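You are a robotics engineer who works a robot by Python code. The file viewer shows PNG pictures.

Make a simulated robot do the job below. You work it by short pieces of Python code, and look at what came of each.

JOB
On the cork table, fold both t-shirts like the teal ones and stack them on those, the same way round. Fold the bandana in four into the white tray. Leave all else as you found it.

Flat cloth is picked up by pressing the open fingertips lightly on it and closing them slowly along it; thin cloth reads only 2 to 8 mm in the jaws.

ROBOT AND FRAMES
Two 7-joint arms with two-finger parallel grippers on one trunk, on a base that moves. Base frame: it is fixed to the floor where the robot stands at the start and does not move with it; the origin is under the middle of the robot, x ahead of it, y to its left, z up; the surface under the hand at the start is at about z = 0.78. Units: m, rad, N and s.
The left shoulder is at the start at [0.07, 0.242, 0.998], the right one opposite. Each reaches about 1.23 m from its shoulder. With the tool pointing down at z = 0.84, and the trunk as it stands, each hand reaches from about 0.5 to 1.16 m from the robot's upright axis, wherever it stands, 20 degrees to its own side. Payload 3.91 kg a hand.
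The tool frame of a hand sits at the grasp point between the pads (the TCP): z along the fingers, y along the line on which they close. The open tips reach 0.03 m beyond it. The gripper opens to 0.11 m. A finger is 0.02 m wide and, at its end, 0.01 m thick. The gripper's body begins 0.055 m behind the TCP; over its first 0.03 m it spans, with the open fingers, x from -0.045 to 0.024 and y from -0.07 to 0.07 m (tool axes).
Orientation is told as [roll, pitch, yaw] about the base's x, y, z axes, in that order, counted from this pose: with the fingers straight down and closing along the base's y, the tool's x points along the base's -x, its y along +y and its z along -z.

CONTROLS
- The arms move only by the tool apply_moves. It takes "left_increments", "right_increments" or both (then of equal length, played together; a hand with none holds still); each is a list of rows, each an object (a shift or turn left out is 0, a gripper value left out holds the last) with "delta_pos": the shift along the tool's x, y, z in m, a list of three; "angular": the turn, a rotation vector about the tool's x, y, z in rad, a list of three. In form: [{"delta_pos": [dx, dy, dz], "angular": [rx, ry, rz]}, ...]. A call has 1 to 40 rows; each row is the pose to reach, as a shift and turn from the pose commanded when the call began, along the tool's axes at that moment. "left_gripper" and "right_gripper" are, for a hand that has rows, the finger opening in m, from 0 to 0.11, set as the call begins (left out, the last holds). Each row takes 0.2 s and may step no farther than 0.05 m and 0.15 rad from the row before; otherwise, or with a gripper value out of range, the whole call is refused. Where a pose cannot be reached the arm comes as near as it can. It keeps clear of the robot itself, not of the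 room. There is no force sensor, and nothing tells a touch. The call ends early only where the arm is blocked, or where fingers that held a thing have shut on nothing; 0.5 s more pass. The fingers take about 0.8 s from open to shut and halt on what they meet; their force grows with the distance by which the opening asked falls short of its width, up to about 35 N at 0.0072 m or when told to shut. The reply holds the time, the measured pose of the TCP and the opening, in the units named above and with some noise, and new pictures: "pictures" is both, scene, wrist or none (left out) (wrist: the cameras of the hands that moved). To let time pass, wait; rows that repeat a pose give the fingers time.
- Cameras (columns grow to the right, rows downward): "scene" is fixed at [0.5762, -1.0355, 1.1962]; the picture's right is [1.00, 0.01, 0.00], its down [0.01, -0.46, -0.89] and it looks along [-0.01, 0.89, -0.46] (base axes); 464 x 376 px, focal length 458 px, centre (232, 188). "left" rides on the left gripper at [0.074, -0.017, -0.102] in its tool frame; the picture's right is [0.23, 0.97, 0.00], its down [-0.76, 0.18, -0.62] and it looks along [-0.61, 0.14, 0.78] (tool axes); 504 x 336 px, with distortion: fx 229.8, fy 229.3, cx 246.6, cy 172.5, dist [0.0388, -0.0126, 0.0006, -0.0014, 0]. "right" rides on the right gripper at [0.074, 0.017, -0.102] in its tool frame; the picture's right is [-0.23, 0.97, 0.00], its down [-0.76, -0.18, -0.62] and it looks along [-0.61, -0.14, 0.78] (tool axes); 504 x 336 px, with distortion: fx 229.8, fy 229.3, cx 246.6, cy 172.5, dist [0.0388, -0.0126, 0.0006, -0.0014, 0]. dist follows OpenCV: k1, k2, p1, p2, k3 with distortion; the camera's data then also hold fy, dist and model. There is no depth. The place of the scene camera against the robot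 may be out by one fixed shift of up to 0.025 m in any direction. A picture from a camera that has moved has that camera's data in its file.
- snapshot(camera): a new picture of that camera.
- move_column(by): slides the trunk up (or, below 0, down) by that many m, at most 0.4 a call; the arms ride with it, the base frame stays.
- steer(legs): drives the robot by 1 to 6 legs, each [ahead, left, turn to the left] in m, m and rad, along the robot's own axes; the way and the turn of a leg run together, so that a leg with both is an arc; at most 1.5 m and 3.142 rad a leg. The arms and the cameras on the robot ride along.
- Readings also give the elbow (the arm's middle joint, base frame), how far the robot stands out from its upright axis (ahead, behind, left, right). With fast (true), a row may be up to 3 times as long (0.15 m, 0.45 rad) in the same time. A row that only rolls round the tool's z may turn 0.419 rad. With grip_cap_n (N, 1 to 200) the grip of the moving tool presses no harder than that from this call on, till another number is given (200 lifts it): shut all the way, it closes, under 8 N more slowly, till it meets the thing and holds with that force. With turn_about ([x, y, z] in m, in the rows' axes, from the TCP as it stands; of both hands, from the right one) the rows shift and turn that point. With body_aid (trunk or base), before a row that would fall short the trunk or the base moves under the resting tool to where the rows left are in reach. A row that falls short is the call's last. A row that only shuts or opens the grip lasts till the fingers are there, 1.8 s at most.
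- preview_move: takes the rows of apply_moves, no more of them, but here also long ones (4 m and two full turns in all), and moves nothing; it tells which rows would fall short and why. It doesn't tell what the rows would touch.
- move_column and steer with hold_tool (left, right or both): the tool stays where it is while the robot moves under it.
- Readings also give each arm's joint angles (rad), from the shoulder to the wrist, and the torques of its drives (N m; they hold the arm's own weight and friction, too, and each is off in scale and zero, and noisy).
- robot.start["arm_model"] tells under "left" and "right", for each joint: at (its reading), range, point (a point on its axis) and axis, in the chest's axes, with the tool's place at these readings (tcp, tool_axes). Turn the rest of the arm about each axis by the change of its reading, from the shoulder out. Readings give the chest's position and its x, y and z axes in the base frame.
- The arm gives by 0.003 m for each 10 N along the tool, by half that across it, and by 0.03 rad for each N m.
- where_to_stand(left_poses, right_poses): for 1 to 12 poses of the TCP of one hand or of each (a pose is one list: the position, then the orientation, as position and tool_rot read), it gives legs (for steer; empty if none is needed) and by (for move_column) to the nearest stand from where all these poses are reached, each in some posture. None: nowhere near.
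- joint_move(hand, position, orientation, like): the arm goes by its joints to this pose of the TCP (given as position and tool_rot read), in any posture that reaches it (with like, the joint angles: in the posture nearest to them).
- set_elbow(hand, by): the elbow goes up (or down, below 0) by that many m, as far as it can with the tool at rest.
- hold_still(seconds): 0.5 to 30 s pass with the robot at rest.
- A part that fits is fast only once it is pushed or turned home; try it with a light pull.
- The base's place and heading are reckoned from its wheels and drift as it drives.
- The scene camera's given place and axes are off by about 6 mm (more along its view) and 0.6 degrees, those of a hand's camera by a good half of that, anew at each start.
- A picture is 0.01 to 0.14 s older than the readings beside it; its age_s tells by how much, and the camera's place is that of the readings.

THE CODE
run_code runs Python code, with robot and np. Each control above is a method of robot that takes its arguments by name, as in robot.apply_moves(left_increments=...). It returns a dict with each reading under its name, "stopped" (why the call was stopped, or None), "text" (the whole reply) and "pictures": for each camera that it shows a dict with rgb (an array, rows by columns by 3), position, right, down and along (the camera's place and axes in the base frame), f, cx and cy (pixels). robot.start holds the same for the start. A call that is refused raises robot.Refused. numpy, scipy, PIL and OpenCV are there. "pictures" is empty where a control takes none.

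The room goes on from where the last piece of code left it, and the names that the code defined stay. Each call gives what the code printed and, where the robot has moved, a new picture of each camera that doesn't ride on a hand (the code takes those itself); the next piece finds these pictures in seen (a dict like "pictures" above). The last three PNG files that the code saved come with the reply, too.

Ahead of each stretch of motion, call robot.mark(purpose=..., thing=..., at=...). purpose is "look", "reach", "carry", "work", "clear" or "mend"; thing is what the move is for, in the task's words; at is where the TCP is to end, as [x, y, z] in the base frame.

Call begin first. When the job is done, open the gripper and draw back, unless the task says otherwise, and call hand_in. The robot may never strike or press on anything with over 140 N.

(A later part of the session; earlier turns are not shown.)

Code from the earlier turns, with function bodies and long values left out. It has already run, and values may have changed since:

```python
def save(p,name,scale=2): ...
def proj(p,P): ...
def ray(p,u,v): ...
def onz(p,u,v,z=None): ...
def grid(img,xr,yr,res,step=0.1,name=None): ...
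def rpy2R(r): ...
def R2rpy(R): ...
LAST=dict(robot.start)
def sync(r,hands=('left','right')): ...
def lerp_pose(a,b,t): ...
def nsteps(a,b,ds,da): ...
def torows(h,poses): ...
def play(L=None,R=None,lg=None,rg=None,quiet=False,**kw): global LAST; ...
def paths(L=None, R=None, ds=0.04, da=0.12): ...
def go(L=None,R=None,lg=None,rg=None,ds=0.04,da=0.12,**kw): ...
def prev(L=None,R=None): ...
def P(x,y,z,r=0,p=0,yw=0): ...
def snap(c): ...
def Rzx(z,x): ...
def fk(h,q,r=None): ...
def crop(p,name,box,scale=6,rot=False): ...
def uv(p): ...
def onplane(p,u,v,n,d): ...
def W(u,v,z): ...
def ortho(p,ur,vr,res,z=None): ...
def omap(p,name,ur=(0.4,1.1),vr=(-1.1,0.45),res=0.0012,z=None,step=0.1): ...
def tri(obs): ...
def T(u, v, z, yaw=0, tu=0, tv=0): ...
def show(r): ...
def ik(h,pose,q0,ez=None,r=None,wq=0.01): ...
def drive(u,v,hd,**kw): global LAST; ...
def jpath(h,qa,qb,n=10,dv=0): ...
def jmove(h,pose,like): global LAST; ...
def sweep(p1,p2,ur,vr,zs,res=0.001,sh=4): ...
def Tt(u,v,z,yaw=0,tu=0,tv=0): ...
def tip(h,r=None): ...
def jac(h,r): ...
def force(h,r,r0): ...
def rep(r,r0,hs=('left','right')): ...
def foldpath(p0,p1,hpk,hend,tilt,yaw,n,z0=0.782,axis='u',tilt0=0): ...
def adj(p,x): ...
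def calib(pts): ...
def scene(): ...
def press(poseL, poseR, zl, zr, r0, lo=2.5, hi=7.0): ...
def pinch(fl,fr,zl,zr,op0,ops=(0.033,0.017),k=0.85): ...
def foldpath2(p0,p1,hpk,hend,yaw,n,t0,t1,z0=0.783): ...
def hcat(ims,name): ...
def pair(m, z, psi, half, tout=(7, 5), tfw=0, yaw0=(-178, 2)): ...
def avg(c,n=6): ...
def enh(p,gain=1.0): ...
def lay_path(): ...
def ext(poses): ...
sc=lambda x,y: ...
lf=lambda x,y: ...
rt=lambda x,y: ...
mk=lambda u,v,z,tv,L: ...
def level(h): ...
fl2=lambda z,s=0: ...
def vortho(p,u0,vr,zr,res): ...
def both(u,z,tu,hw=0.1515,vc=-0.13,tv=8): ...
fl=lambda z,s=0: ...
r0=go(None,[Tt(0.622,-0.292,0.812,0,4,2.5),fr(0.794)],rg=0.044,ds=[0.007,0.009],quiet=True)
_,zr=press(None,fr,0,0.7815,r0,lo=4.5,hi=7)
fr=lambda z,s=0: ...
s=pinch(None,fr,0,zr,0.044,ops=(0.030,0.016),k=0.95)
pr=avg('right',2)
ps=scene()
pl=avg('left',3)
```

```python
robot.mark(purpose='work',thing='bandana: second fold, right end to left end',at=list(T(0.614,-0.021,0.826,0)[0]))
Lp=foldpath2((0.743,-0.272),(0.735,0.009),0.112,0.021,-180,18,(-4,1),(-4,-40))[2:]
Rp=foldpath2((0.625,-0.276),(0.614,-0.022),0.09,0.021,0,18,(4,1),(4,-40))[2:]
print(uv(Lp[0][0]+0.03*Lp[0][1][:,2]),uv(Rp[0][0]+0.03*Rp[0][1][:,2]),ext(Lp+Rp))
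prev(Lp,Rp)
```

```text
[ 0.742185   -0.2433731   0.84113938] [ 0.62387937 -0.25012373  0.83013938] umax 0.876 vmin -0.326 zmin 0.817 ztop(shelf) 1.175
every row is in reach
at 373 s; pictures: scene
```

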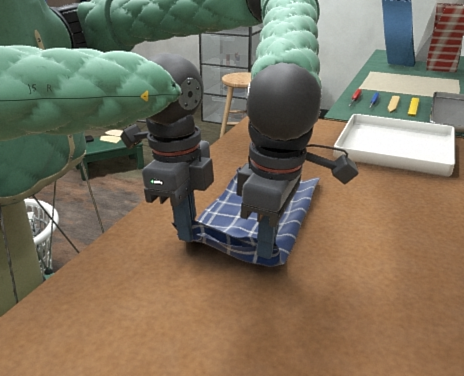

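```python
r=play(Lp,Rp)
pr=avg('right',3); pl=avg('left',3); ps=scene()
save(pl,'l.png'); save(pr,'r.png'); crop(ps,'s.png',(170,120,370,260),5)
```

```text
t 376.2 stopped None
  left uvz [0.7369 0.0292 0.8261] cmd [0.7369 0.0283 0.8269] open 0.0021 elbow [0.46 0.57 0.97] q [ 1.51  0.75 -1.53  1.86  1.98 -1.02 -2.21]
  right uvz [ 0.6134 -0.0011  0.8256] cmd [ 0.6121 -0.0027  0.8269] open 0.0021 elbow [ 0.58 -0.32  1.22] q [ 2.03  0.18 -2.08  1.95  1.84 -1.74  1.62]
at 376 s; pictures: scene, l.png, r.png, s.png
```

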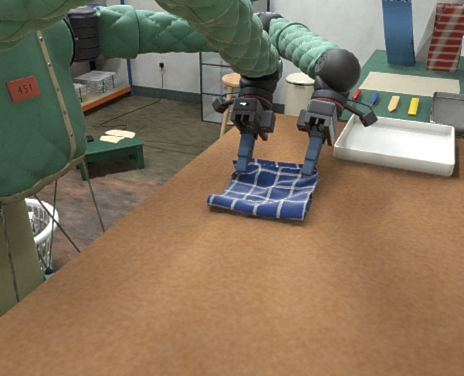

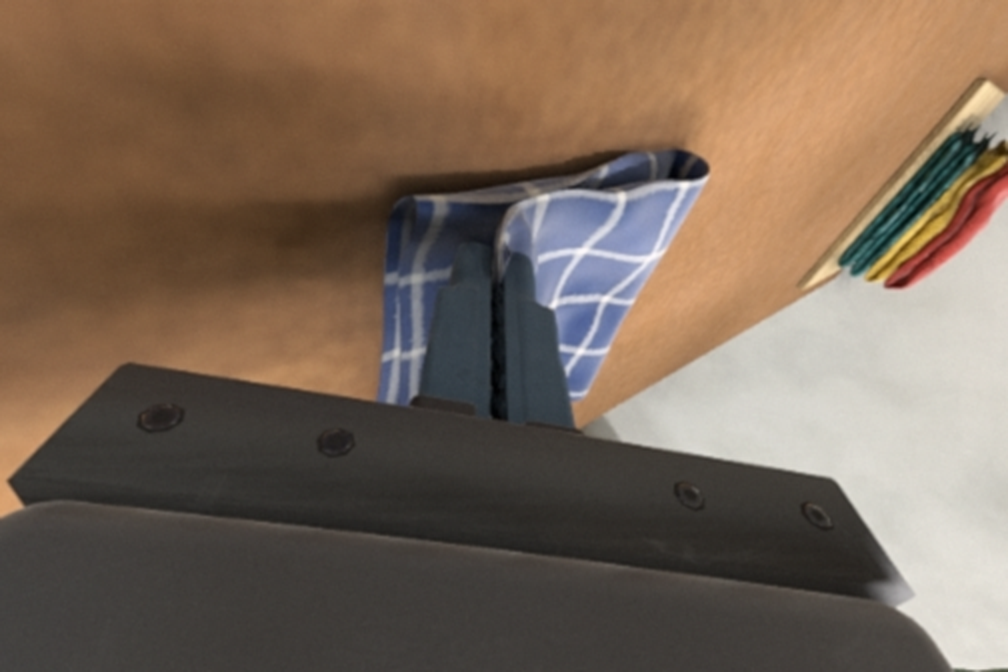

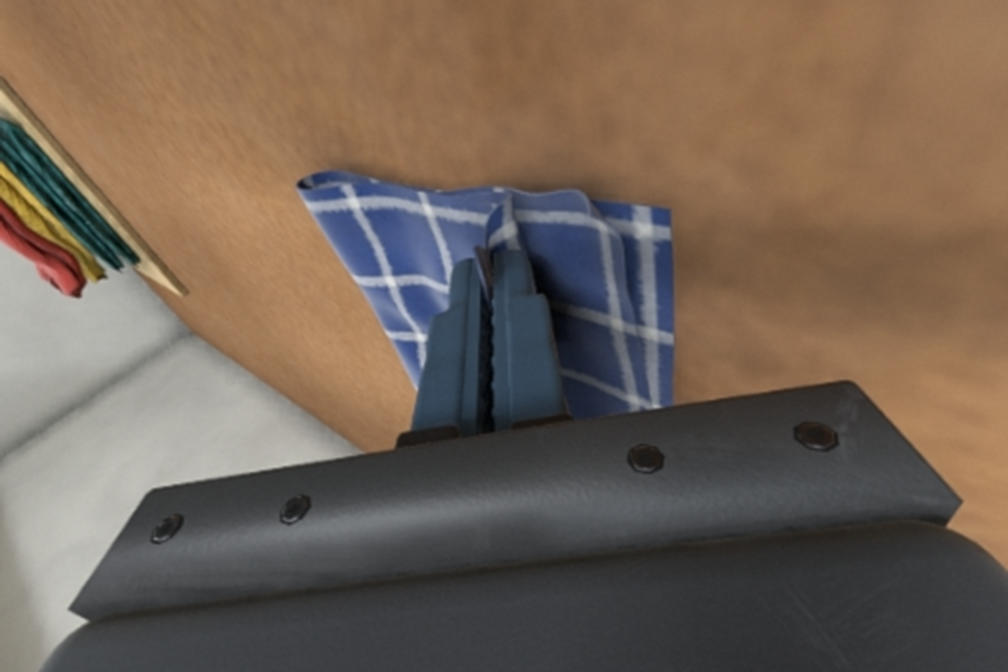

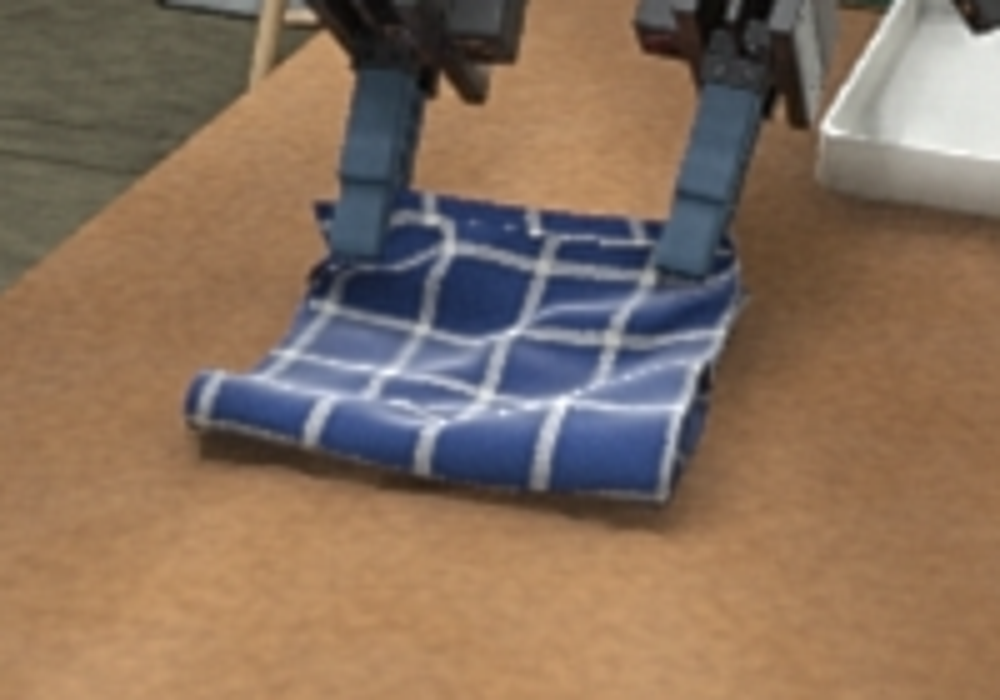

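```python
a=omap(pl,None,(0.56,0.80),(-0.17,0.07),0.0004,0.785,0.02)
b=omap(pr,None,(0.56,0.80),(-0.17,0.07),0.0004,0.785,0.02)
hcat([a,b],'m.png')
crop(pl,'l.png',(180,60,370,210),6); crop(pr,'r.png',(140,70,350,220),6)
print(tip('left'),tip('right'))
```

```text
[0.73489172 0.00984359 0.80326265] [ 0.61532744 -0.02023951  0.8026041 ]
at 376 s; pictures: m.png, l.png, r.png
```

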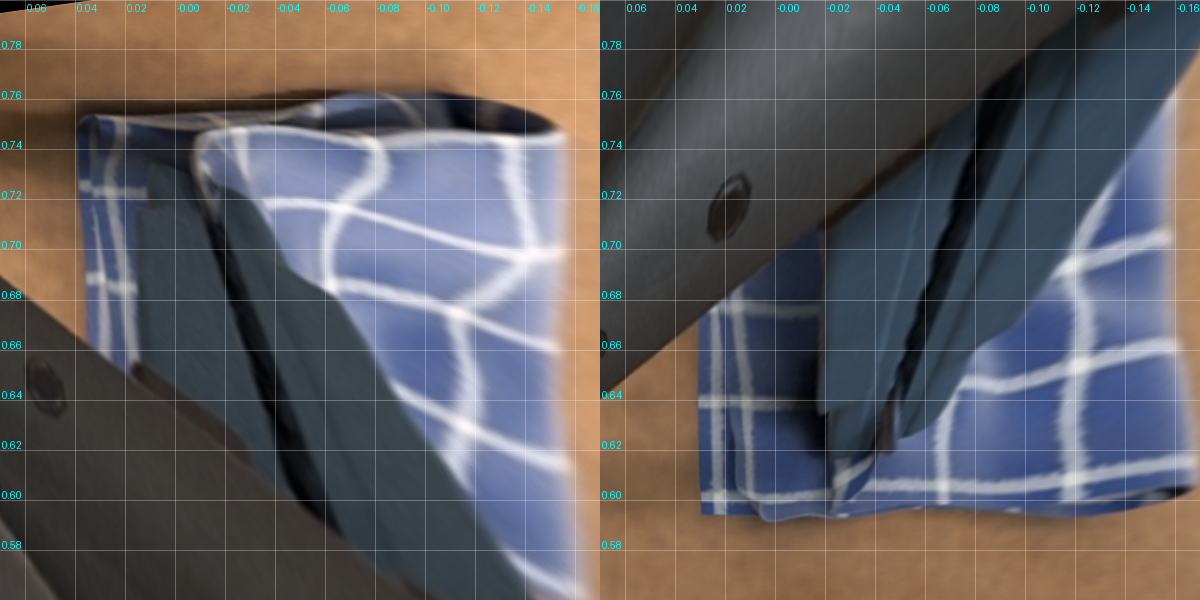

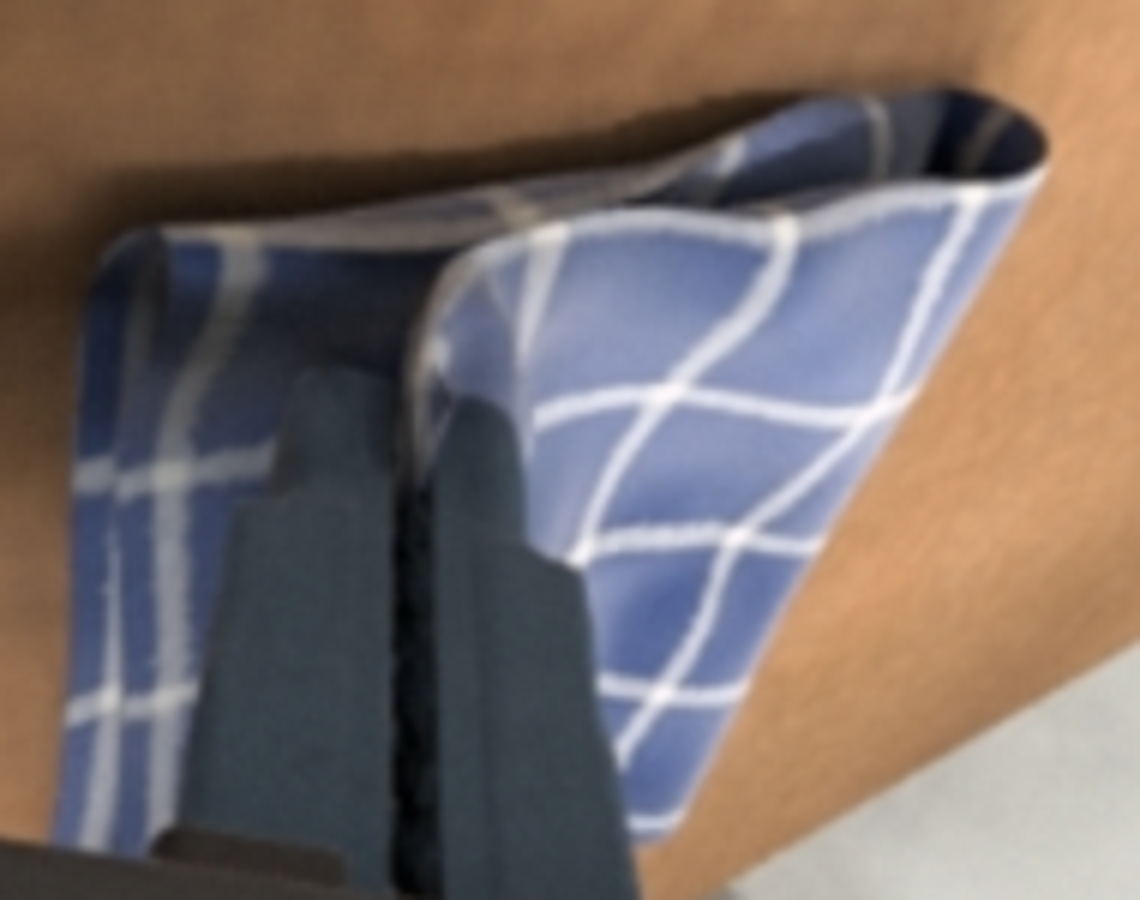

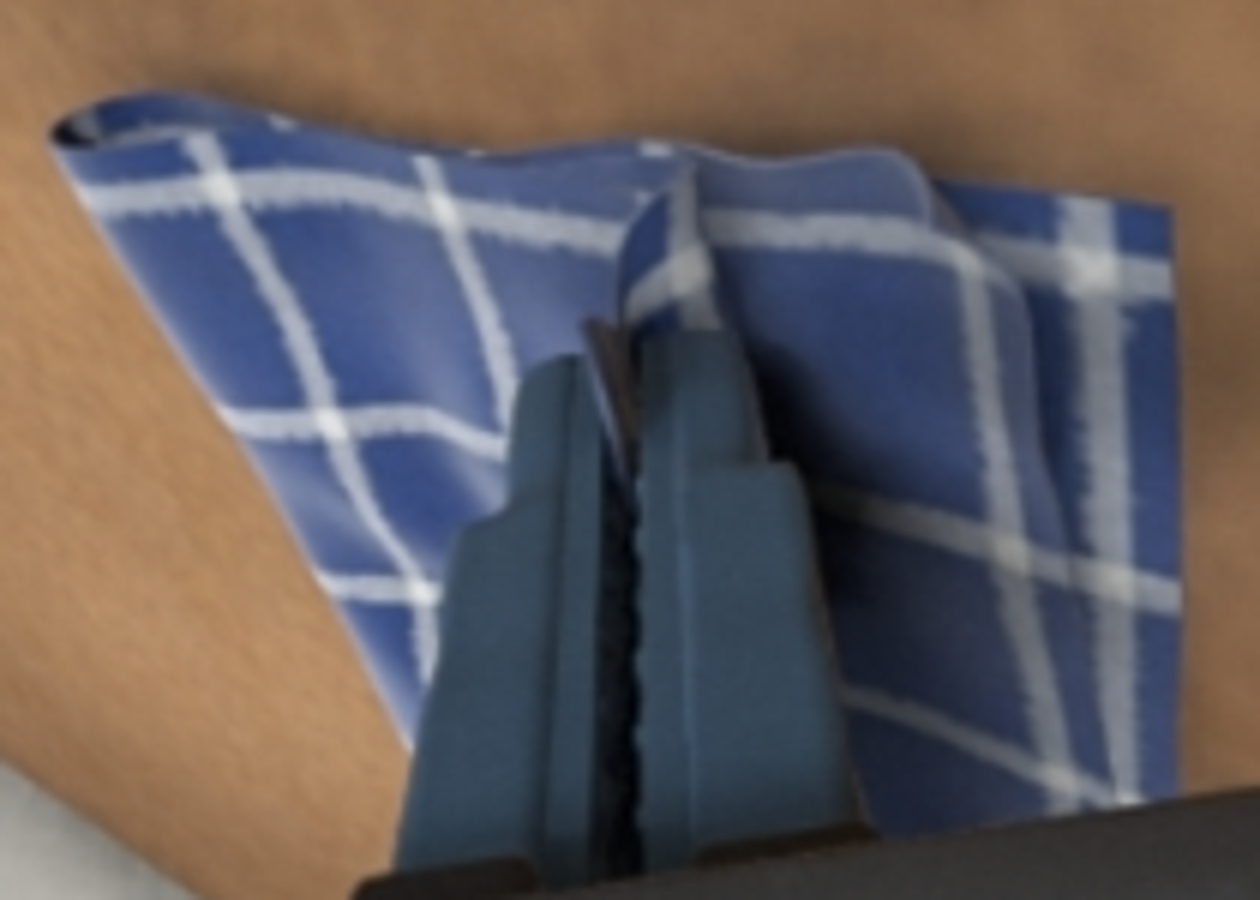

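```python
robot.mark(purpose='clear',thing='bandana',at=list(T(0.615,0.04,0.88,0)[0]))
Lw=[Tt(0.735,0.011,0.805,-180,-4,-39),Tt(0.735,0.028,0.805,-180,-4,-32),Tt(0.735,0.052,0.807,-180,-4,-22),Tt(0.735,0.052,0.85,-180,-4,-10)]
Rw=[Tt(0.614,-0.020,0.805,0,4,-39),Tt(0.613,0.008,0.802,0,4,-30),Tt(0.612,0.045,0.801,0,4,-20),Tt(0.612,0.047,0.85,0,4,-10)]
l,r_=paths(Lw,Rw,[0.001,0.012,0.013,0.03],0.1); prev(l,r_); print(len(l),ext(l+r_))
r=play(l,r_,lg=0.024,rg=0.024)
pr=avg('right',3); pl=avg('left',3); ps=scene()
save(pl,'l.png'); save(pr,'r.png'); crop(ps,'s.png',(170,120,370,260),5)
```

```text
every row is in reach
12 umax 0.869 vmin -0.028 zmin 0.818 ztop(shelf) 1.128
t 379.9 stopped None
  left uvz [0.737  0.0564 0.8792] cmd [0.7371 0.0572 0.8795] open 0.0241 elbow [0.49 0.52 1.08] q [ 1.76  0.65 -1.67  1.83  1.85 -1.42 -2.03]
  right uvz [0.6103 0.0509 0.8782] cmd [0.6099 0.0522 0.8795] open 0.0241 elbow [ 0.57 -0.4   1.2 ] q [ 2.    0.33 -1.87  2.    1.82 -1.45  1.62]
at 380 s; pictures: scene, l.png, r.png, s.png
```

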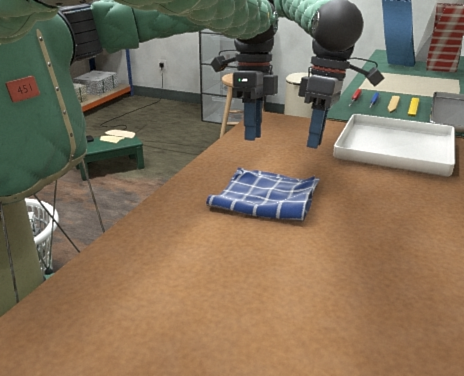

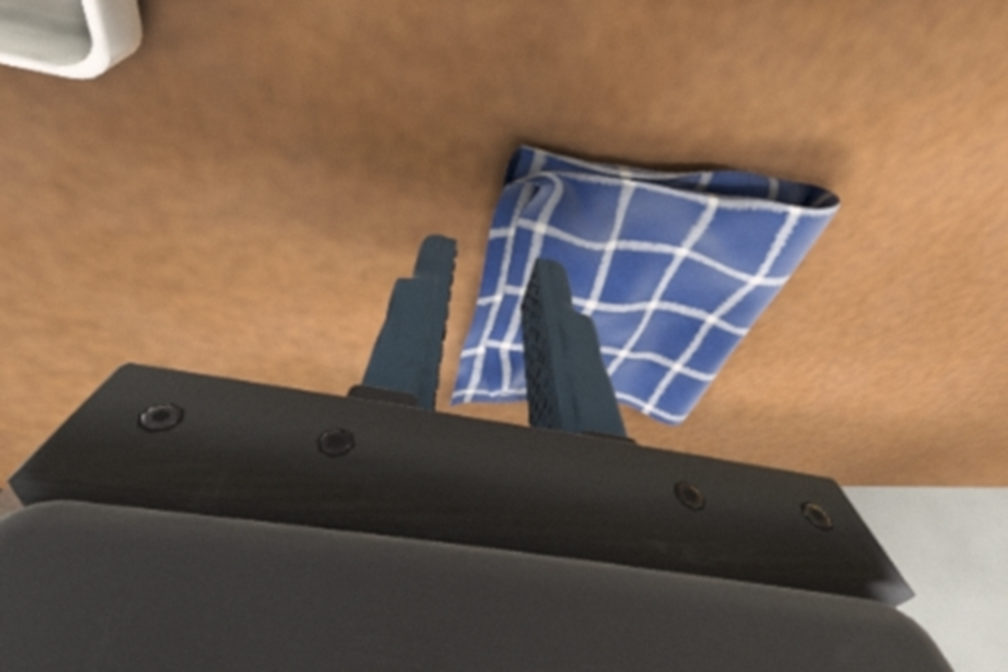

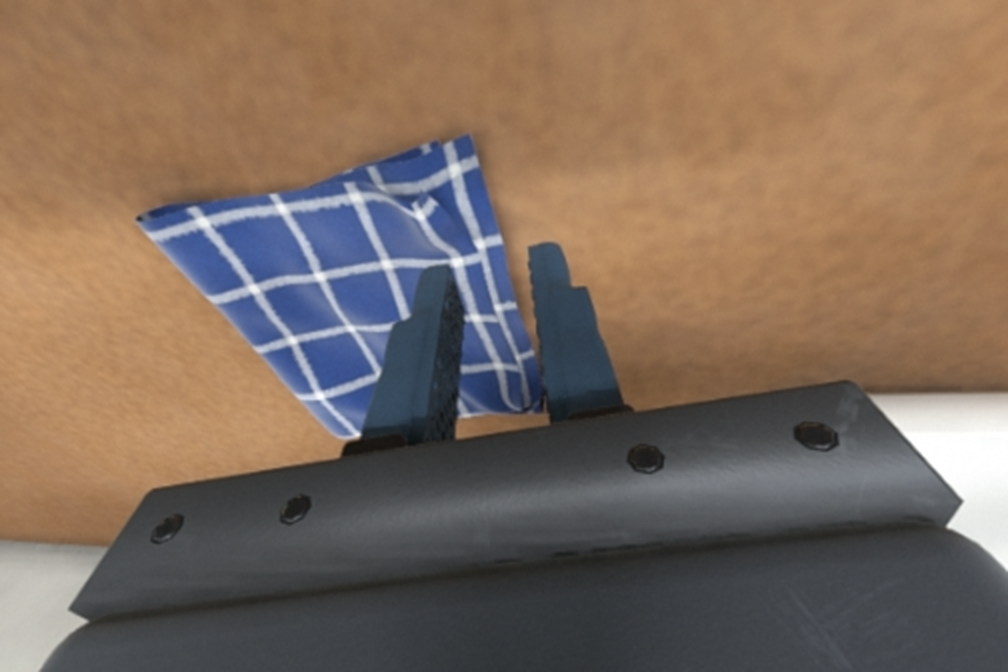

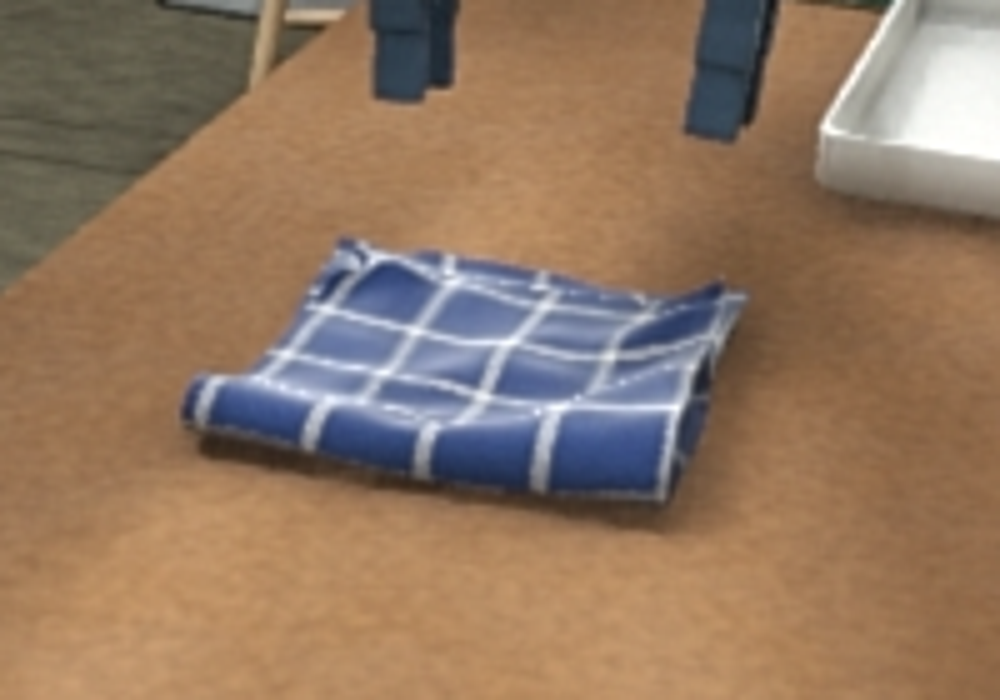

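```python
a=omap(pl,None,(0.56,0.80),(-0.17,0.07),0.0004,0.785,0.02)
b=omap(pr,None,(0.56,0.80),(-0.17,0.07),0.0004,0.785,0.02)
hcat([a,b],'m.png')
crop(pr,'r.png',(160,55,270,150),10); crop(ps,'s.png',(200,155,330,230),9)
```

```text
at 380 s; pictures: m.png, r.png, s.png
```

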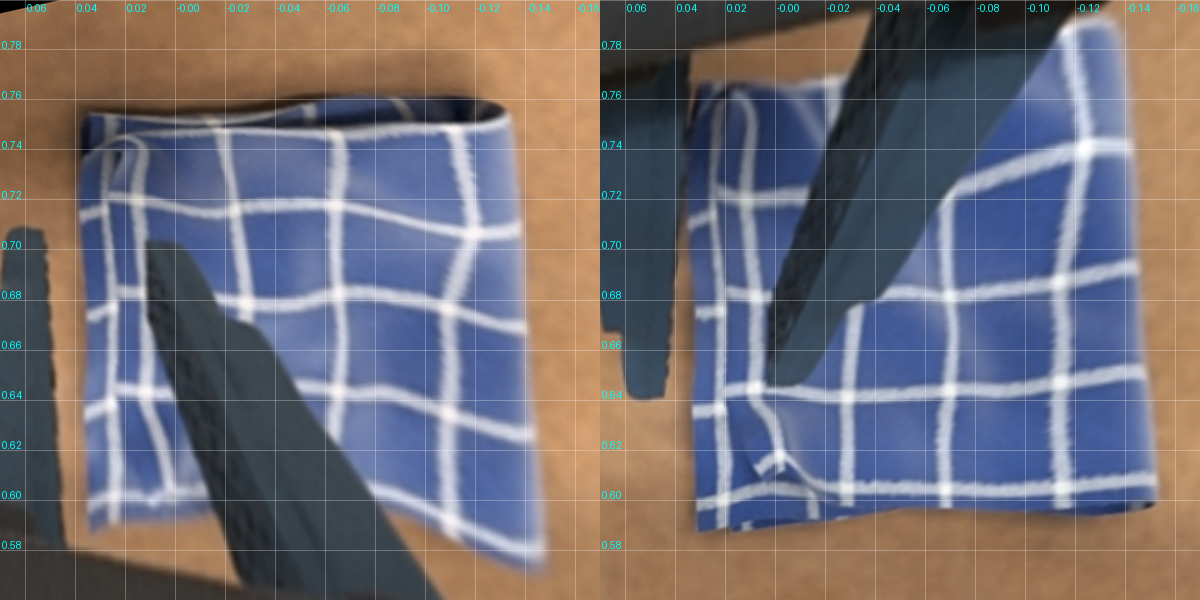

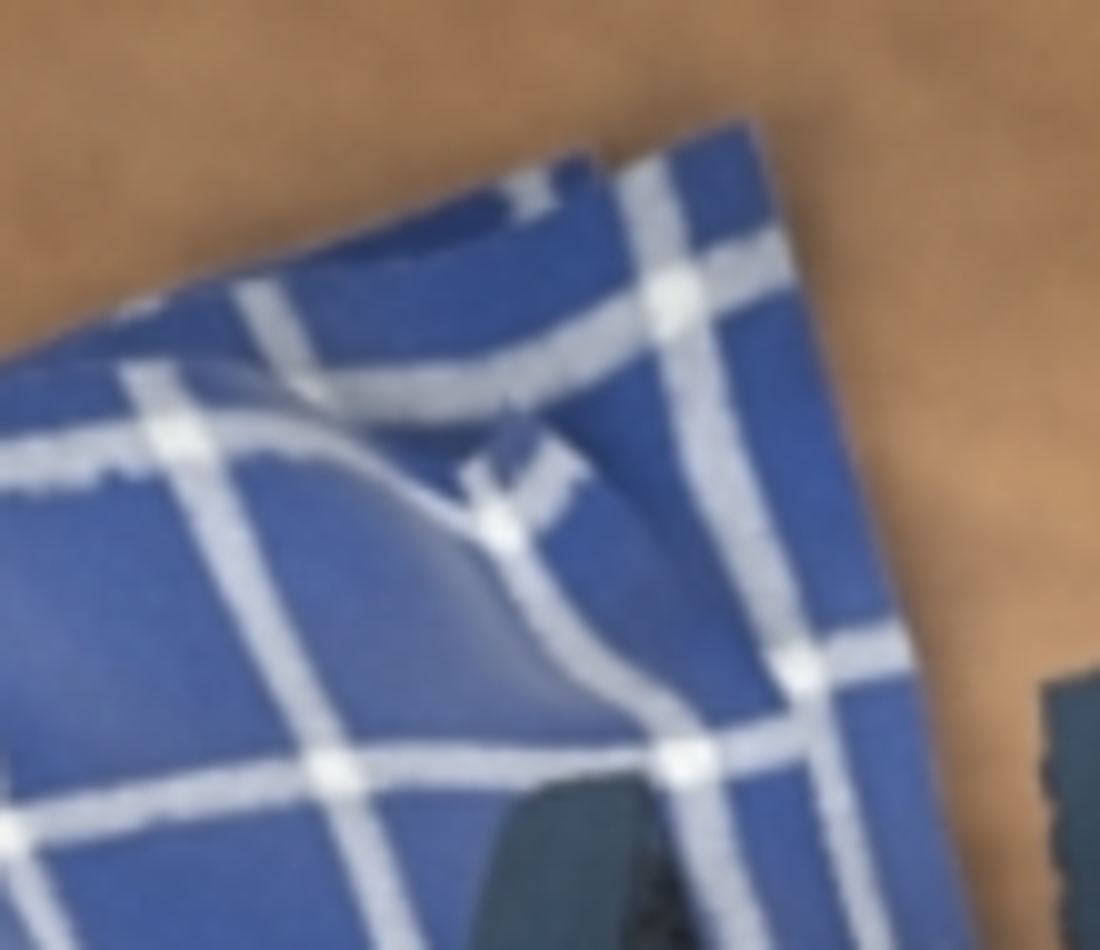

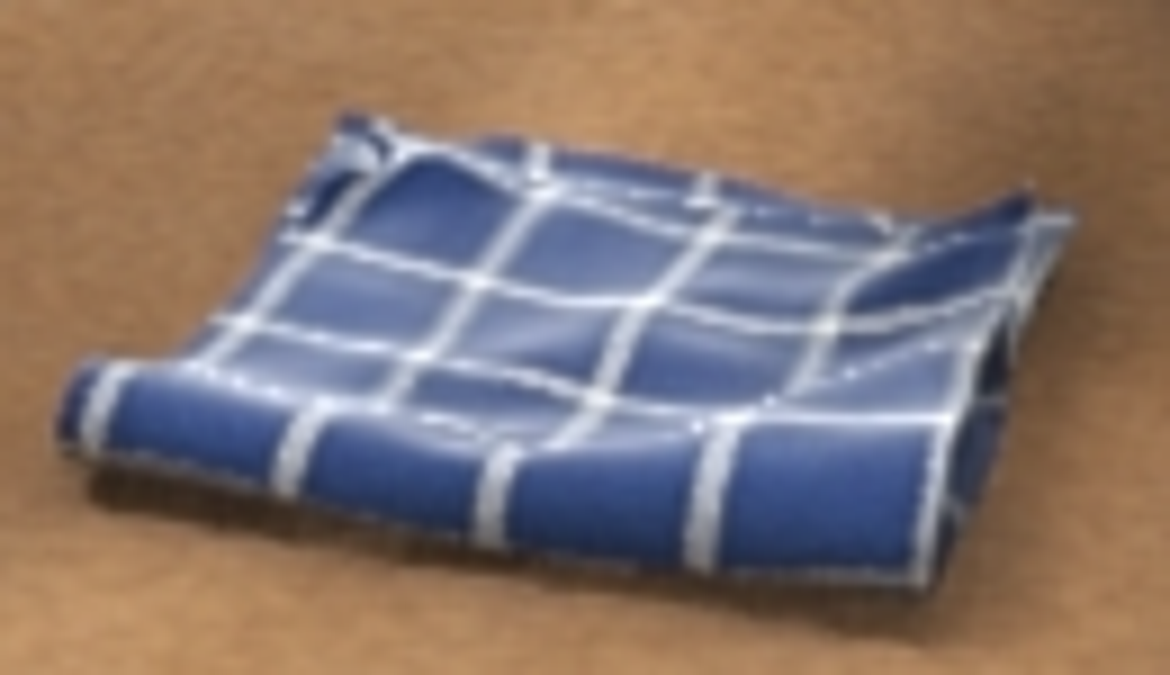

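```python
robot.mark(purpose='reach',thing='folded bandana: crease',at=list(T(0.615,-0.118,0.865,0)[0]))
r=go([Tt(0.738,-0.112,0.84,-180,-4,1)],[Tt(0.615,-0.120,0.84,0,4,1)],lg=0.042,rg=0.042,ds=0.035)
pr=avg('right',3); pl=avg('left',3); ps=scene()
a=omap(pl,None,(0.56,0.80),(-0.19,0.05),0.0004,0.795,0.02)
b=omap(pr,None,(0.56,0.80),(-0.19,0.05),0.0004,0.795,0.02)
hcat([a,b],'m.png'); save(pl,'l.png')
omap(ps,'so.png',(0.72,1.06),(0.1,0.46),0.0005,0.815,0.05)
```

```text
t 381.4 stopped None
  left uvz [ 0.7405 -0.1128  0.869 ] cmd [ 0.7401 -0.1125  0.8699] open 0.0423 elbow [0.57 0.35 1.11] q [ 1.81  0.3  -1.73  1.66  1.84 -1.49 -1.86]
  right uvz [ 0.6135 -0.1206  0.8682] cmd [ 0.6129 -0.1205  0.8699] open 0.042 elbow [ 0.49 -0.6   1.16] q [ 2.    0.75 -1.9   2.21  1.72 -1.34  1.45]
at 381 s; pictures: scene, m.png, l.png, so.png
```

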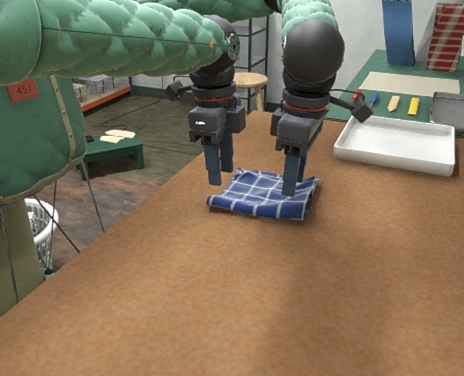

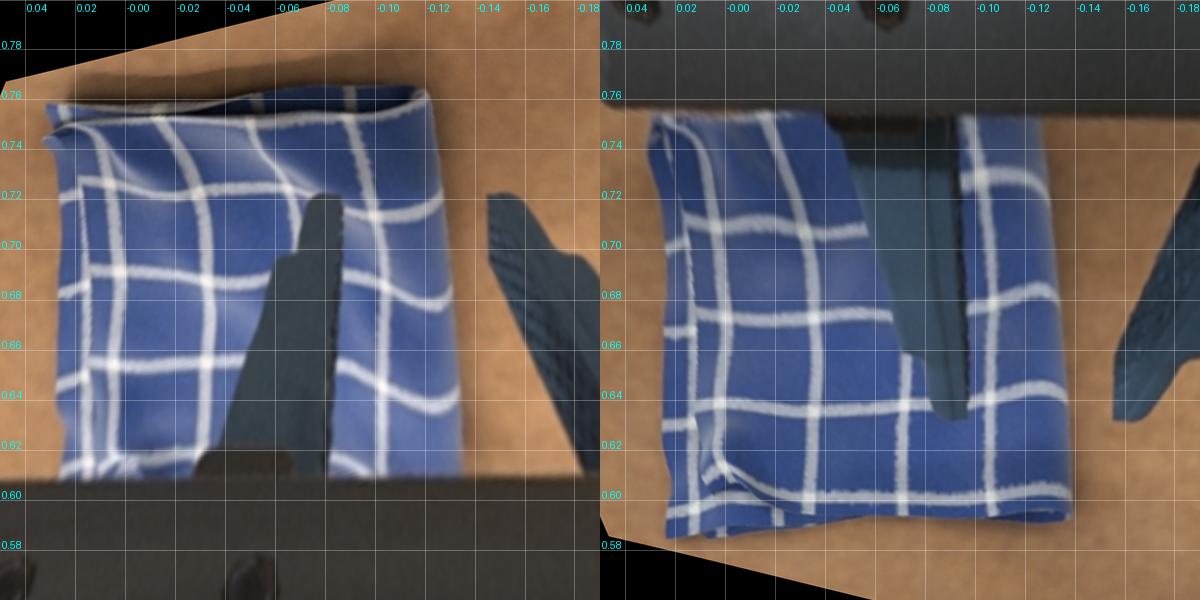

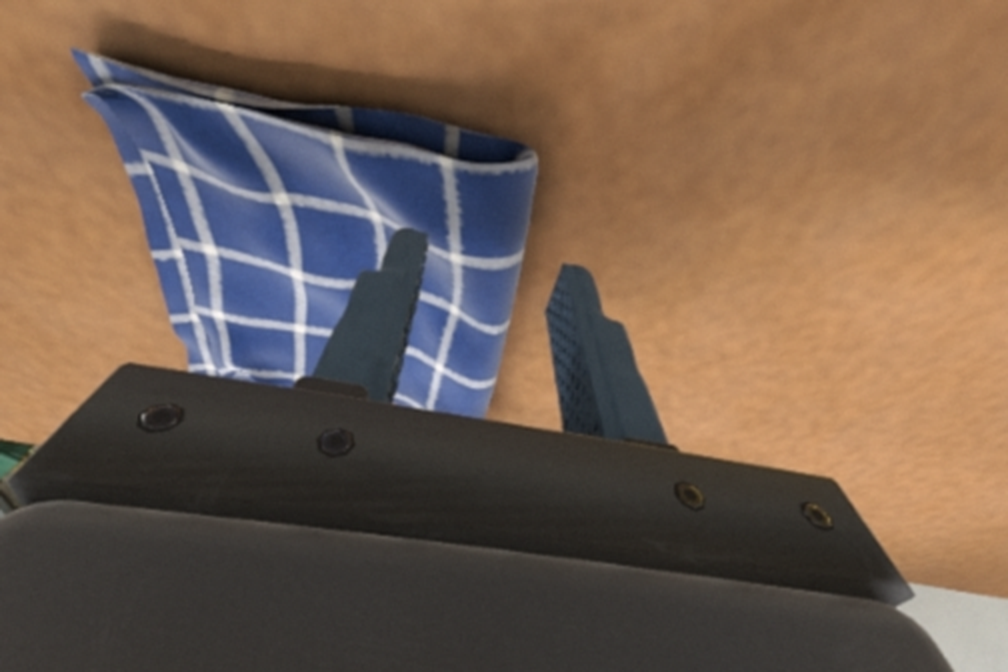

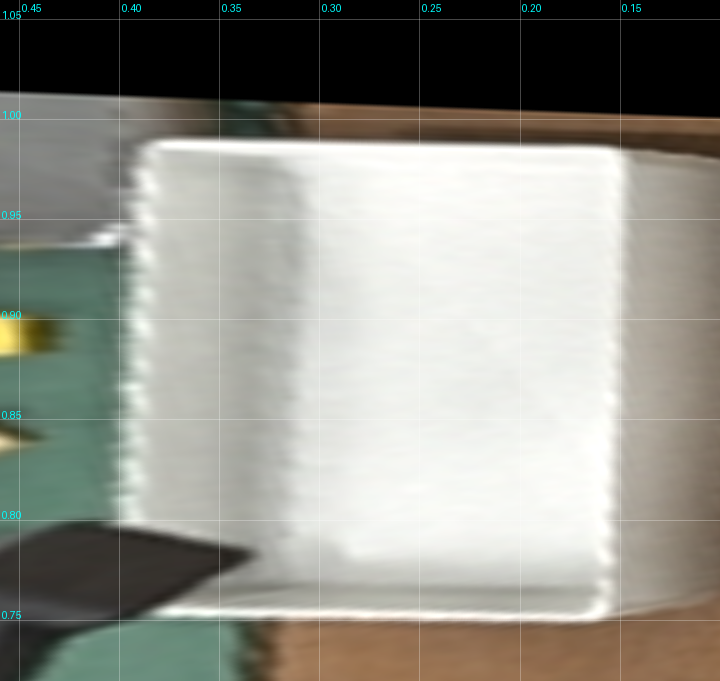

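```python
fl=lambda z,s=0: Tt(0.738,-0.1115+s,z,-180,-4,2)
fr=lambda z,s=0: Tt(0.615,-0.1235+s,z,0,4,2)
r0=go([fl(0.815),fl(0.796)],[fr(0.815),fr(0.797)],ds=[0.03,0.01],quiet=True)
print(r0['stopped'],tip('left'),tip('right'))
zl,zr=press(fl,fr,0.781,0.7828,r0,lo=2.5,hi=6)
print(zl,zr)
pr=avg('right',2); pl=avg('left',2); ps=scene()
crop(pl,'l.png',(150,40,350,200),5); crop(pr,'r.png',(150,40,350,200),5); crop(ps,'s.png',(190,150,340,240),7)
```

```text
None [ 0.73871584 -0.11199458  0.79549605] [ 0.61539715 -0.12322532  0.79529094]
left tip [ 0.7385 -0.112   0.7818] lag [ 0.5 -0.5  0.8] F [-0.5  1.8  3.6] open 0.0423 [44.1  0.1 12.4 -3.3]
right tip [ 0.6158 -0.1236  0.7829] lag [ 0.8 -0.1  0.1] F [ 1.  -1.5  3.8] open 0.042 [37.7 -4.9 14.5 -2.7]
0.781 0.7828
at 384 s; pictures: scene, l.png, r.png, s.png
```

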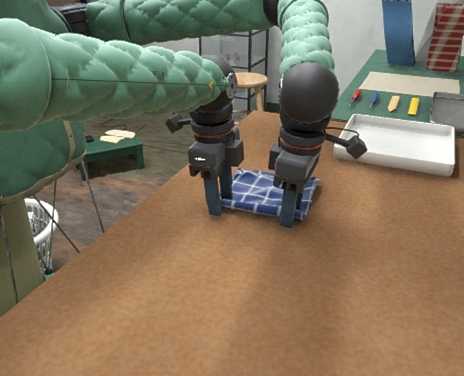

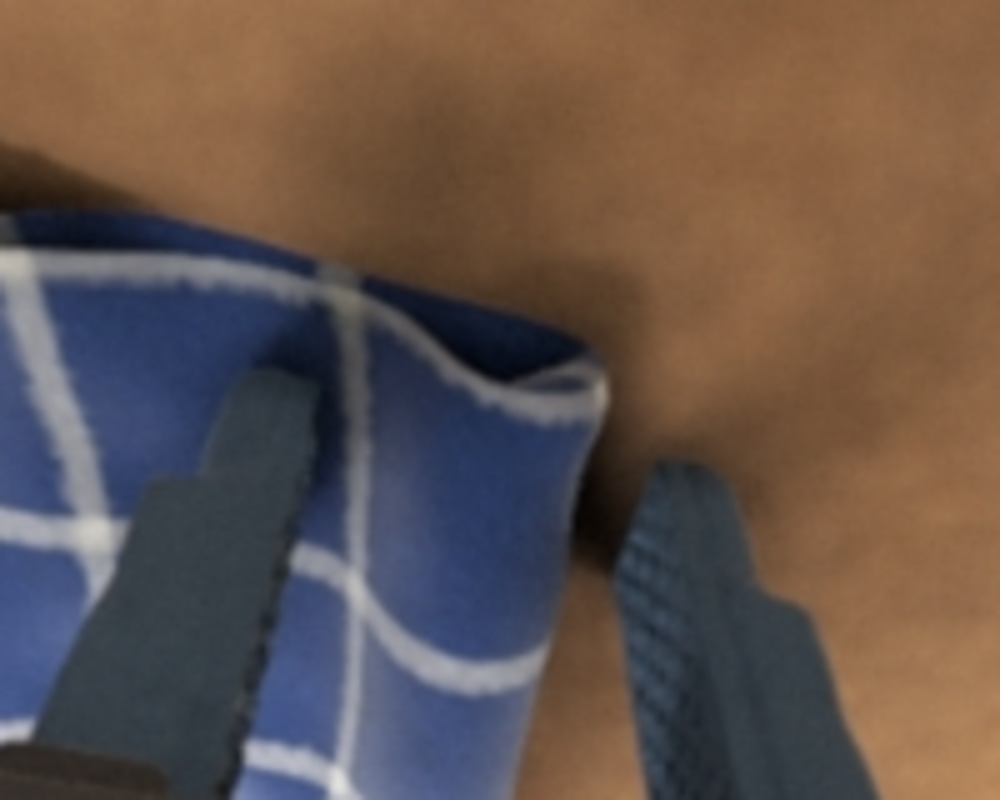

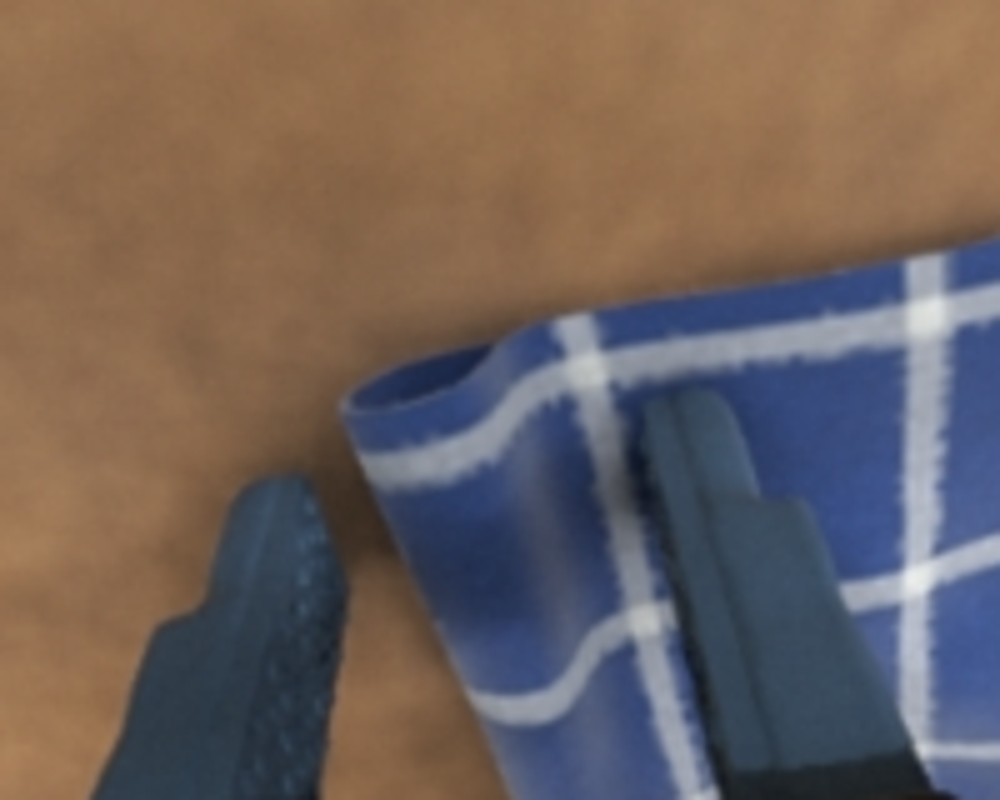

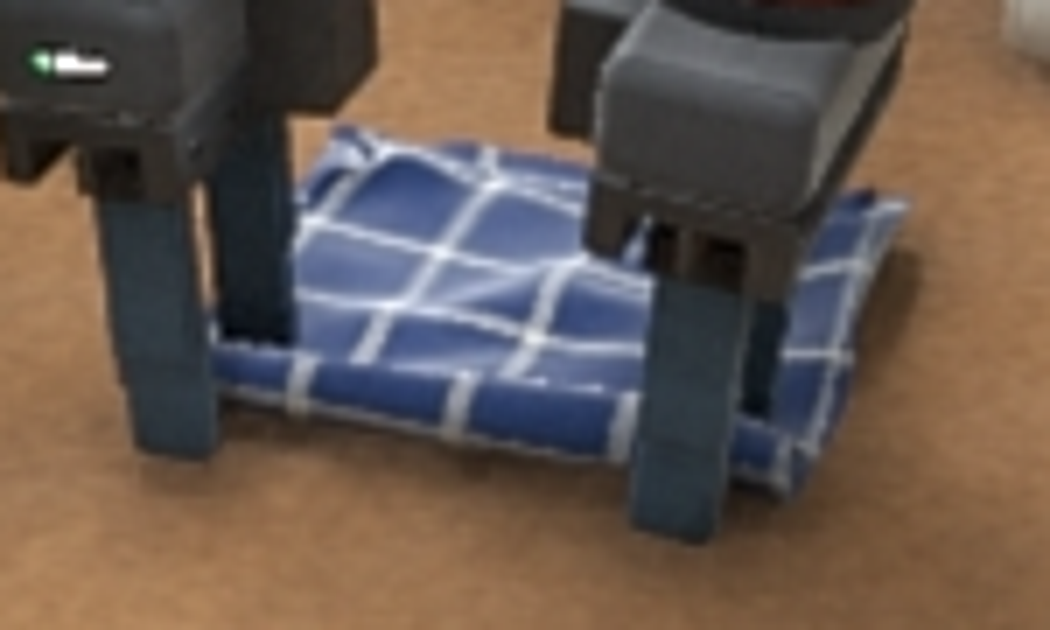

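```python
s=pinch(fl,fr,zl,zr,0.042,ops=(0.029,0.016),k=0.9)
print(s,tip('left'),tip('right'))
robot.mark(purpose='carry',thing='folded bandana into the white tray',at=list(T(0.83,0.21,0.83,90)[0]))
if LAST['left_opening']>0.001 and LAST['right_opening']>0.001:
    Lw=[Tt(0.738,-0.094,0.788,-180,-4,2),Tt(0.737,-0.08,0.83,-180,-4,0),Tt(0.736,-0.045,0.875,-180,-4,-3)]
    Rw=[Tt(0.615,-0.106,0.790,0,4,2),Tt(0.614,-0.09,0.834,0,4,0),Tt(0.613,-0.052,0.881,0,4,-3)]
    r=go(Lw,Rw,ds=[0.005,0.016,0.025])
pr=avg('right',2); pl=avg('left',2); ps=scene()
crop(pl,'l.png',(100,30,380,230),4); crop(pr,'r.png',(130,30,410,230),4); crop(ps,'s.png',(190,110,350,230),7)
```

```text
open 0.0084 0.0119 None
0.017100000000000004 [ 0.73838282 -0.09586413  0.78238169] [ 0.61708481 -0.10651658  0.78370593]
t 389.1 stopped None
  left uvz [ 0.7383 -0.0431  0.9043] cmd [ 0.7381 -0.0434  0.9049] open 0.0028 elbow [0.54 0.42 1.12] q [ 1.82  0.44 -1.69  1.73  1.87 -1.5  -1.92]
  right uvz [ 0.6116 -0.0504  0.9093] cmd [ 0.6109 -0.0504  0.9109] open 0.0115 elbow [ 0.52 -0.53  1.2 ] q [ 2.03  0.58 -1.85  2.13  1.81 -1.41  1.52]
at 389 s; pictures: scene, l.png, r.png, s.png
```

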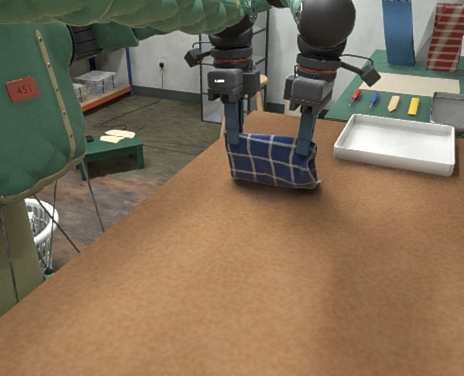

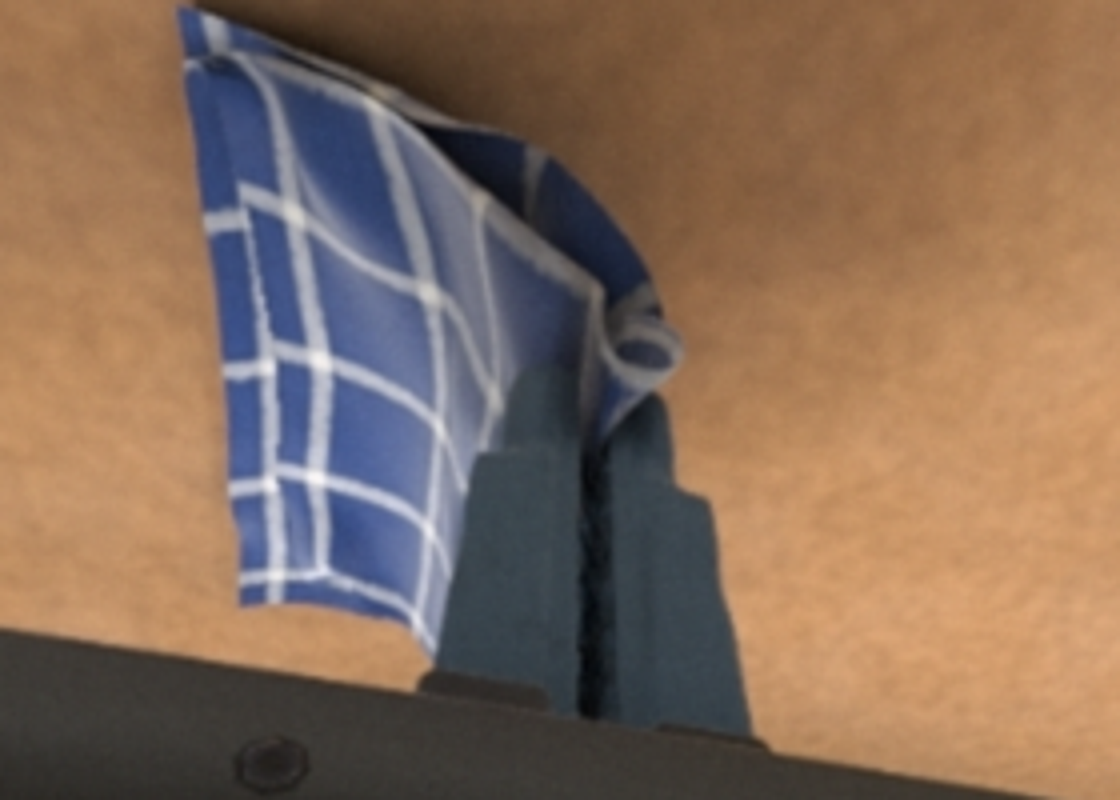

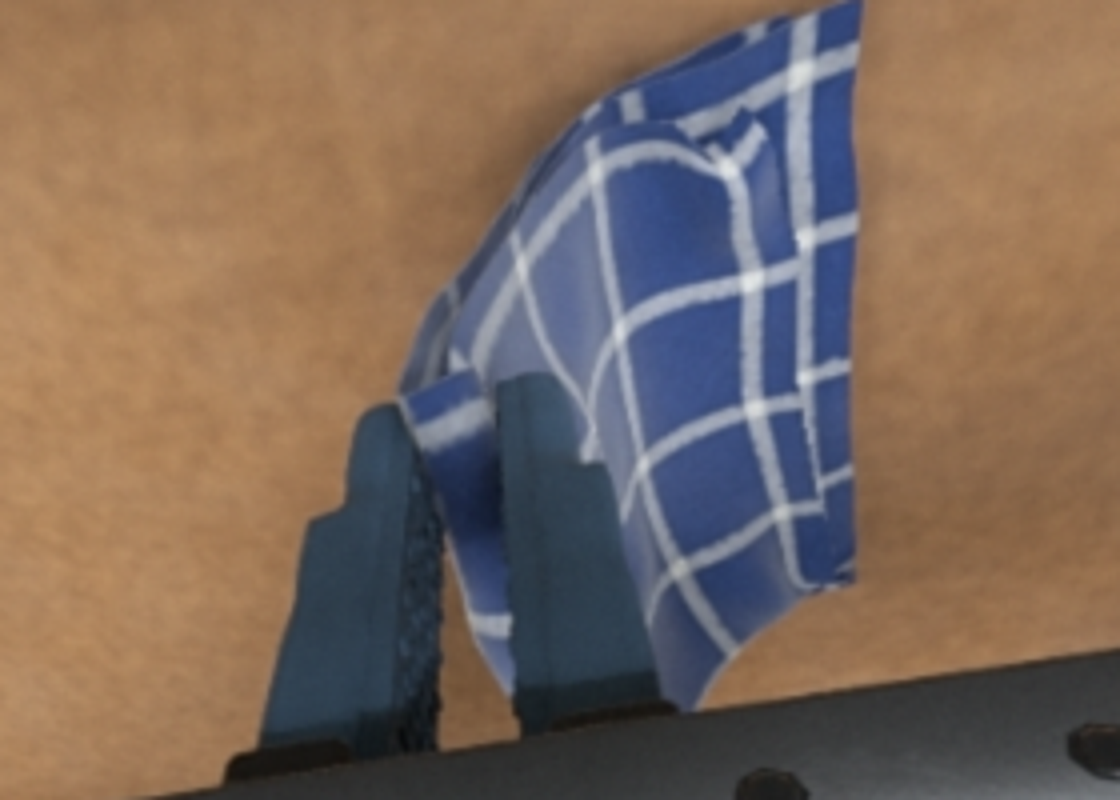

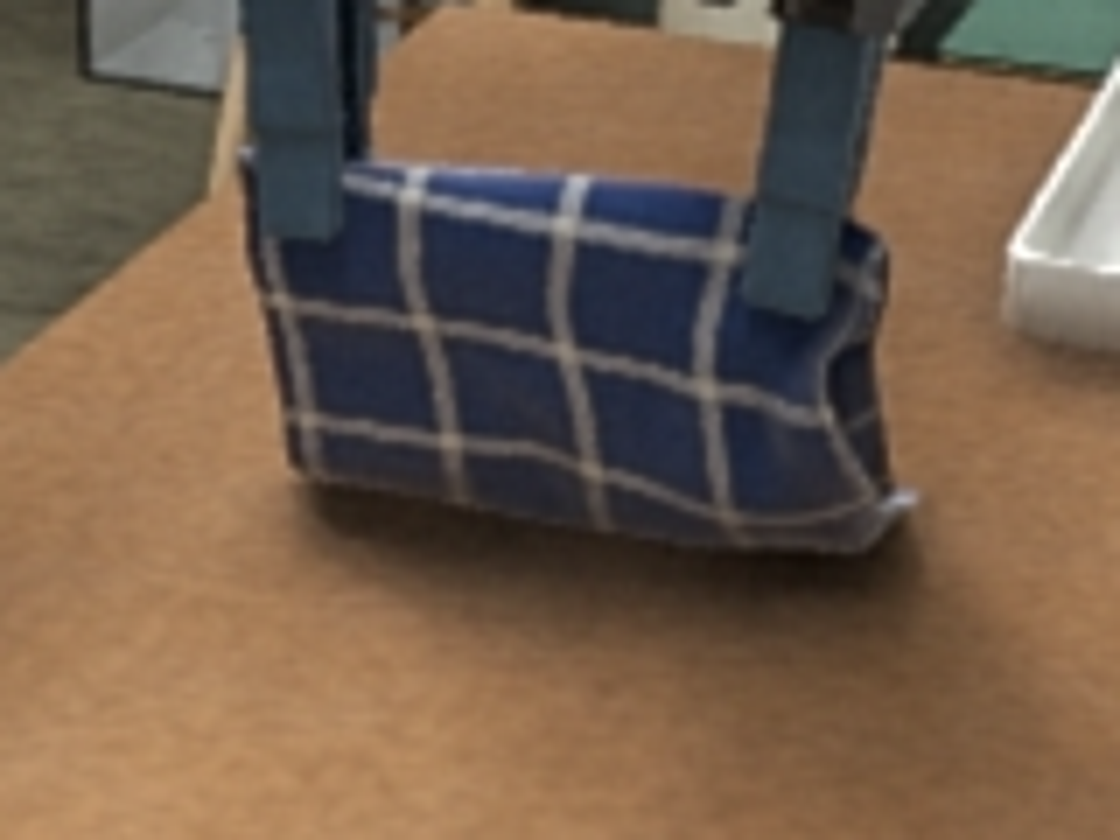

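```python
def pr2(m,z,psi,tfw,dz=0.006,half=0.0617,tout=(4,4)):
    a,b=pair(m,z,psi,half,tout,tfw,yaw0=(-180,0)); return a,(b[0]+np.array([0,0,dz]),b[1])
WP=[pr2((0.678,-0.005),0.925,6,-2),pr2((0.705,0.06),0.965,20,-5),pr2((0.76,0.145),0.975,42,-11),pr2((0.83,0.22),0.975,66,-18),pr2((0.90,0.272),0.97,88,-25)]
l,r_=paths([w[0] for w in WP],[w[1] for w in WP],0.03,0.1); print(len(l),ext(l+r_)); prev(l,r_)
LAY=[pr2((0.945,0.272),0.925,88,-25),pr2((0.90,0.272),0.86,87,-32,0.004),pr2((0.835,0.272),0.81,85,-42,0)]
l2,r2=paths([w[0] for w in WP+LAY],[w[1] for w in WP+LAY],0.05,0.15); print(len(l2),ext(l2+r2)); prev(l2,r2)
```

```text
22 umax 0.939 vmin -0.113 zmin 0.971 ztop(shelf) 1.258
every row is in reach
19 umax 0.984 vmin -0.107 zmin 0.818 ztop(shelf) 1.258
every row is in reach
at 389 s; pictures: scene
```

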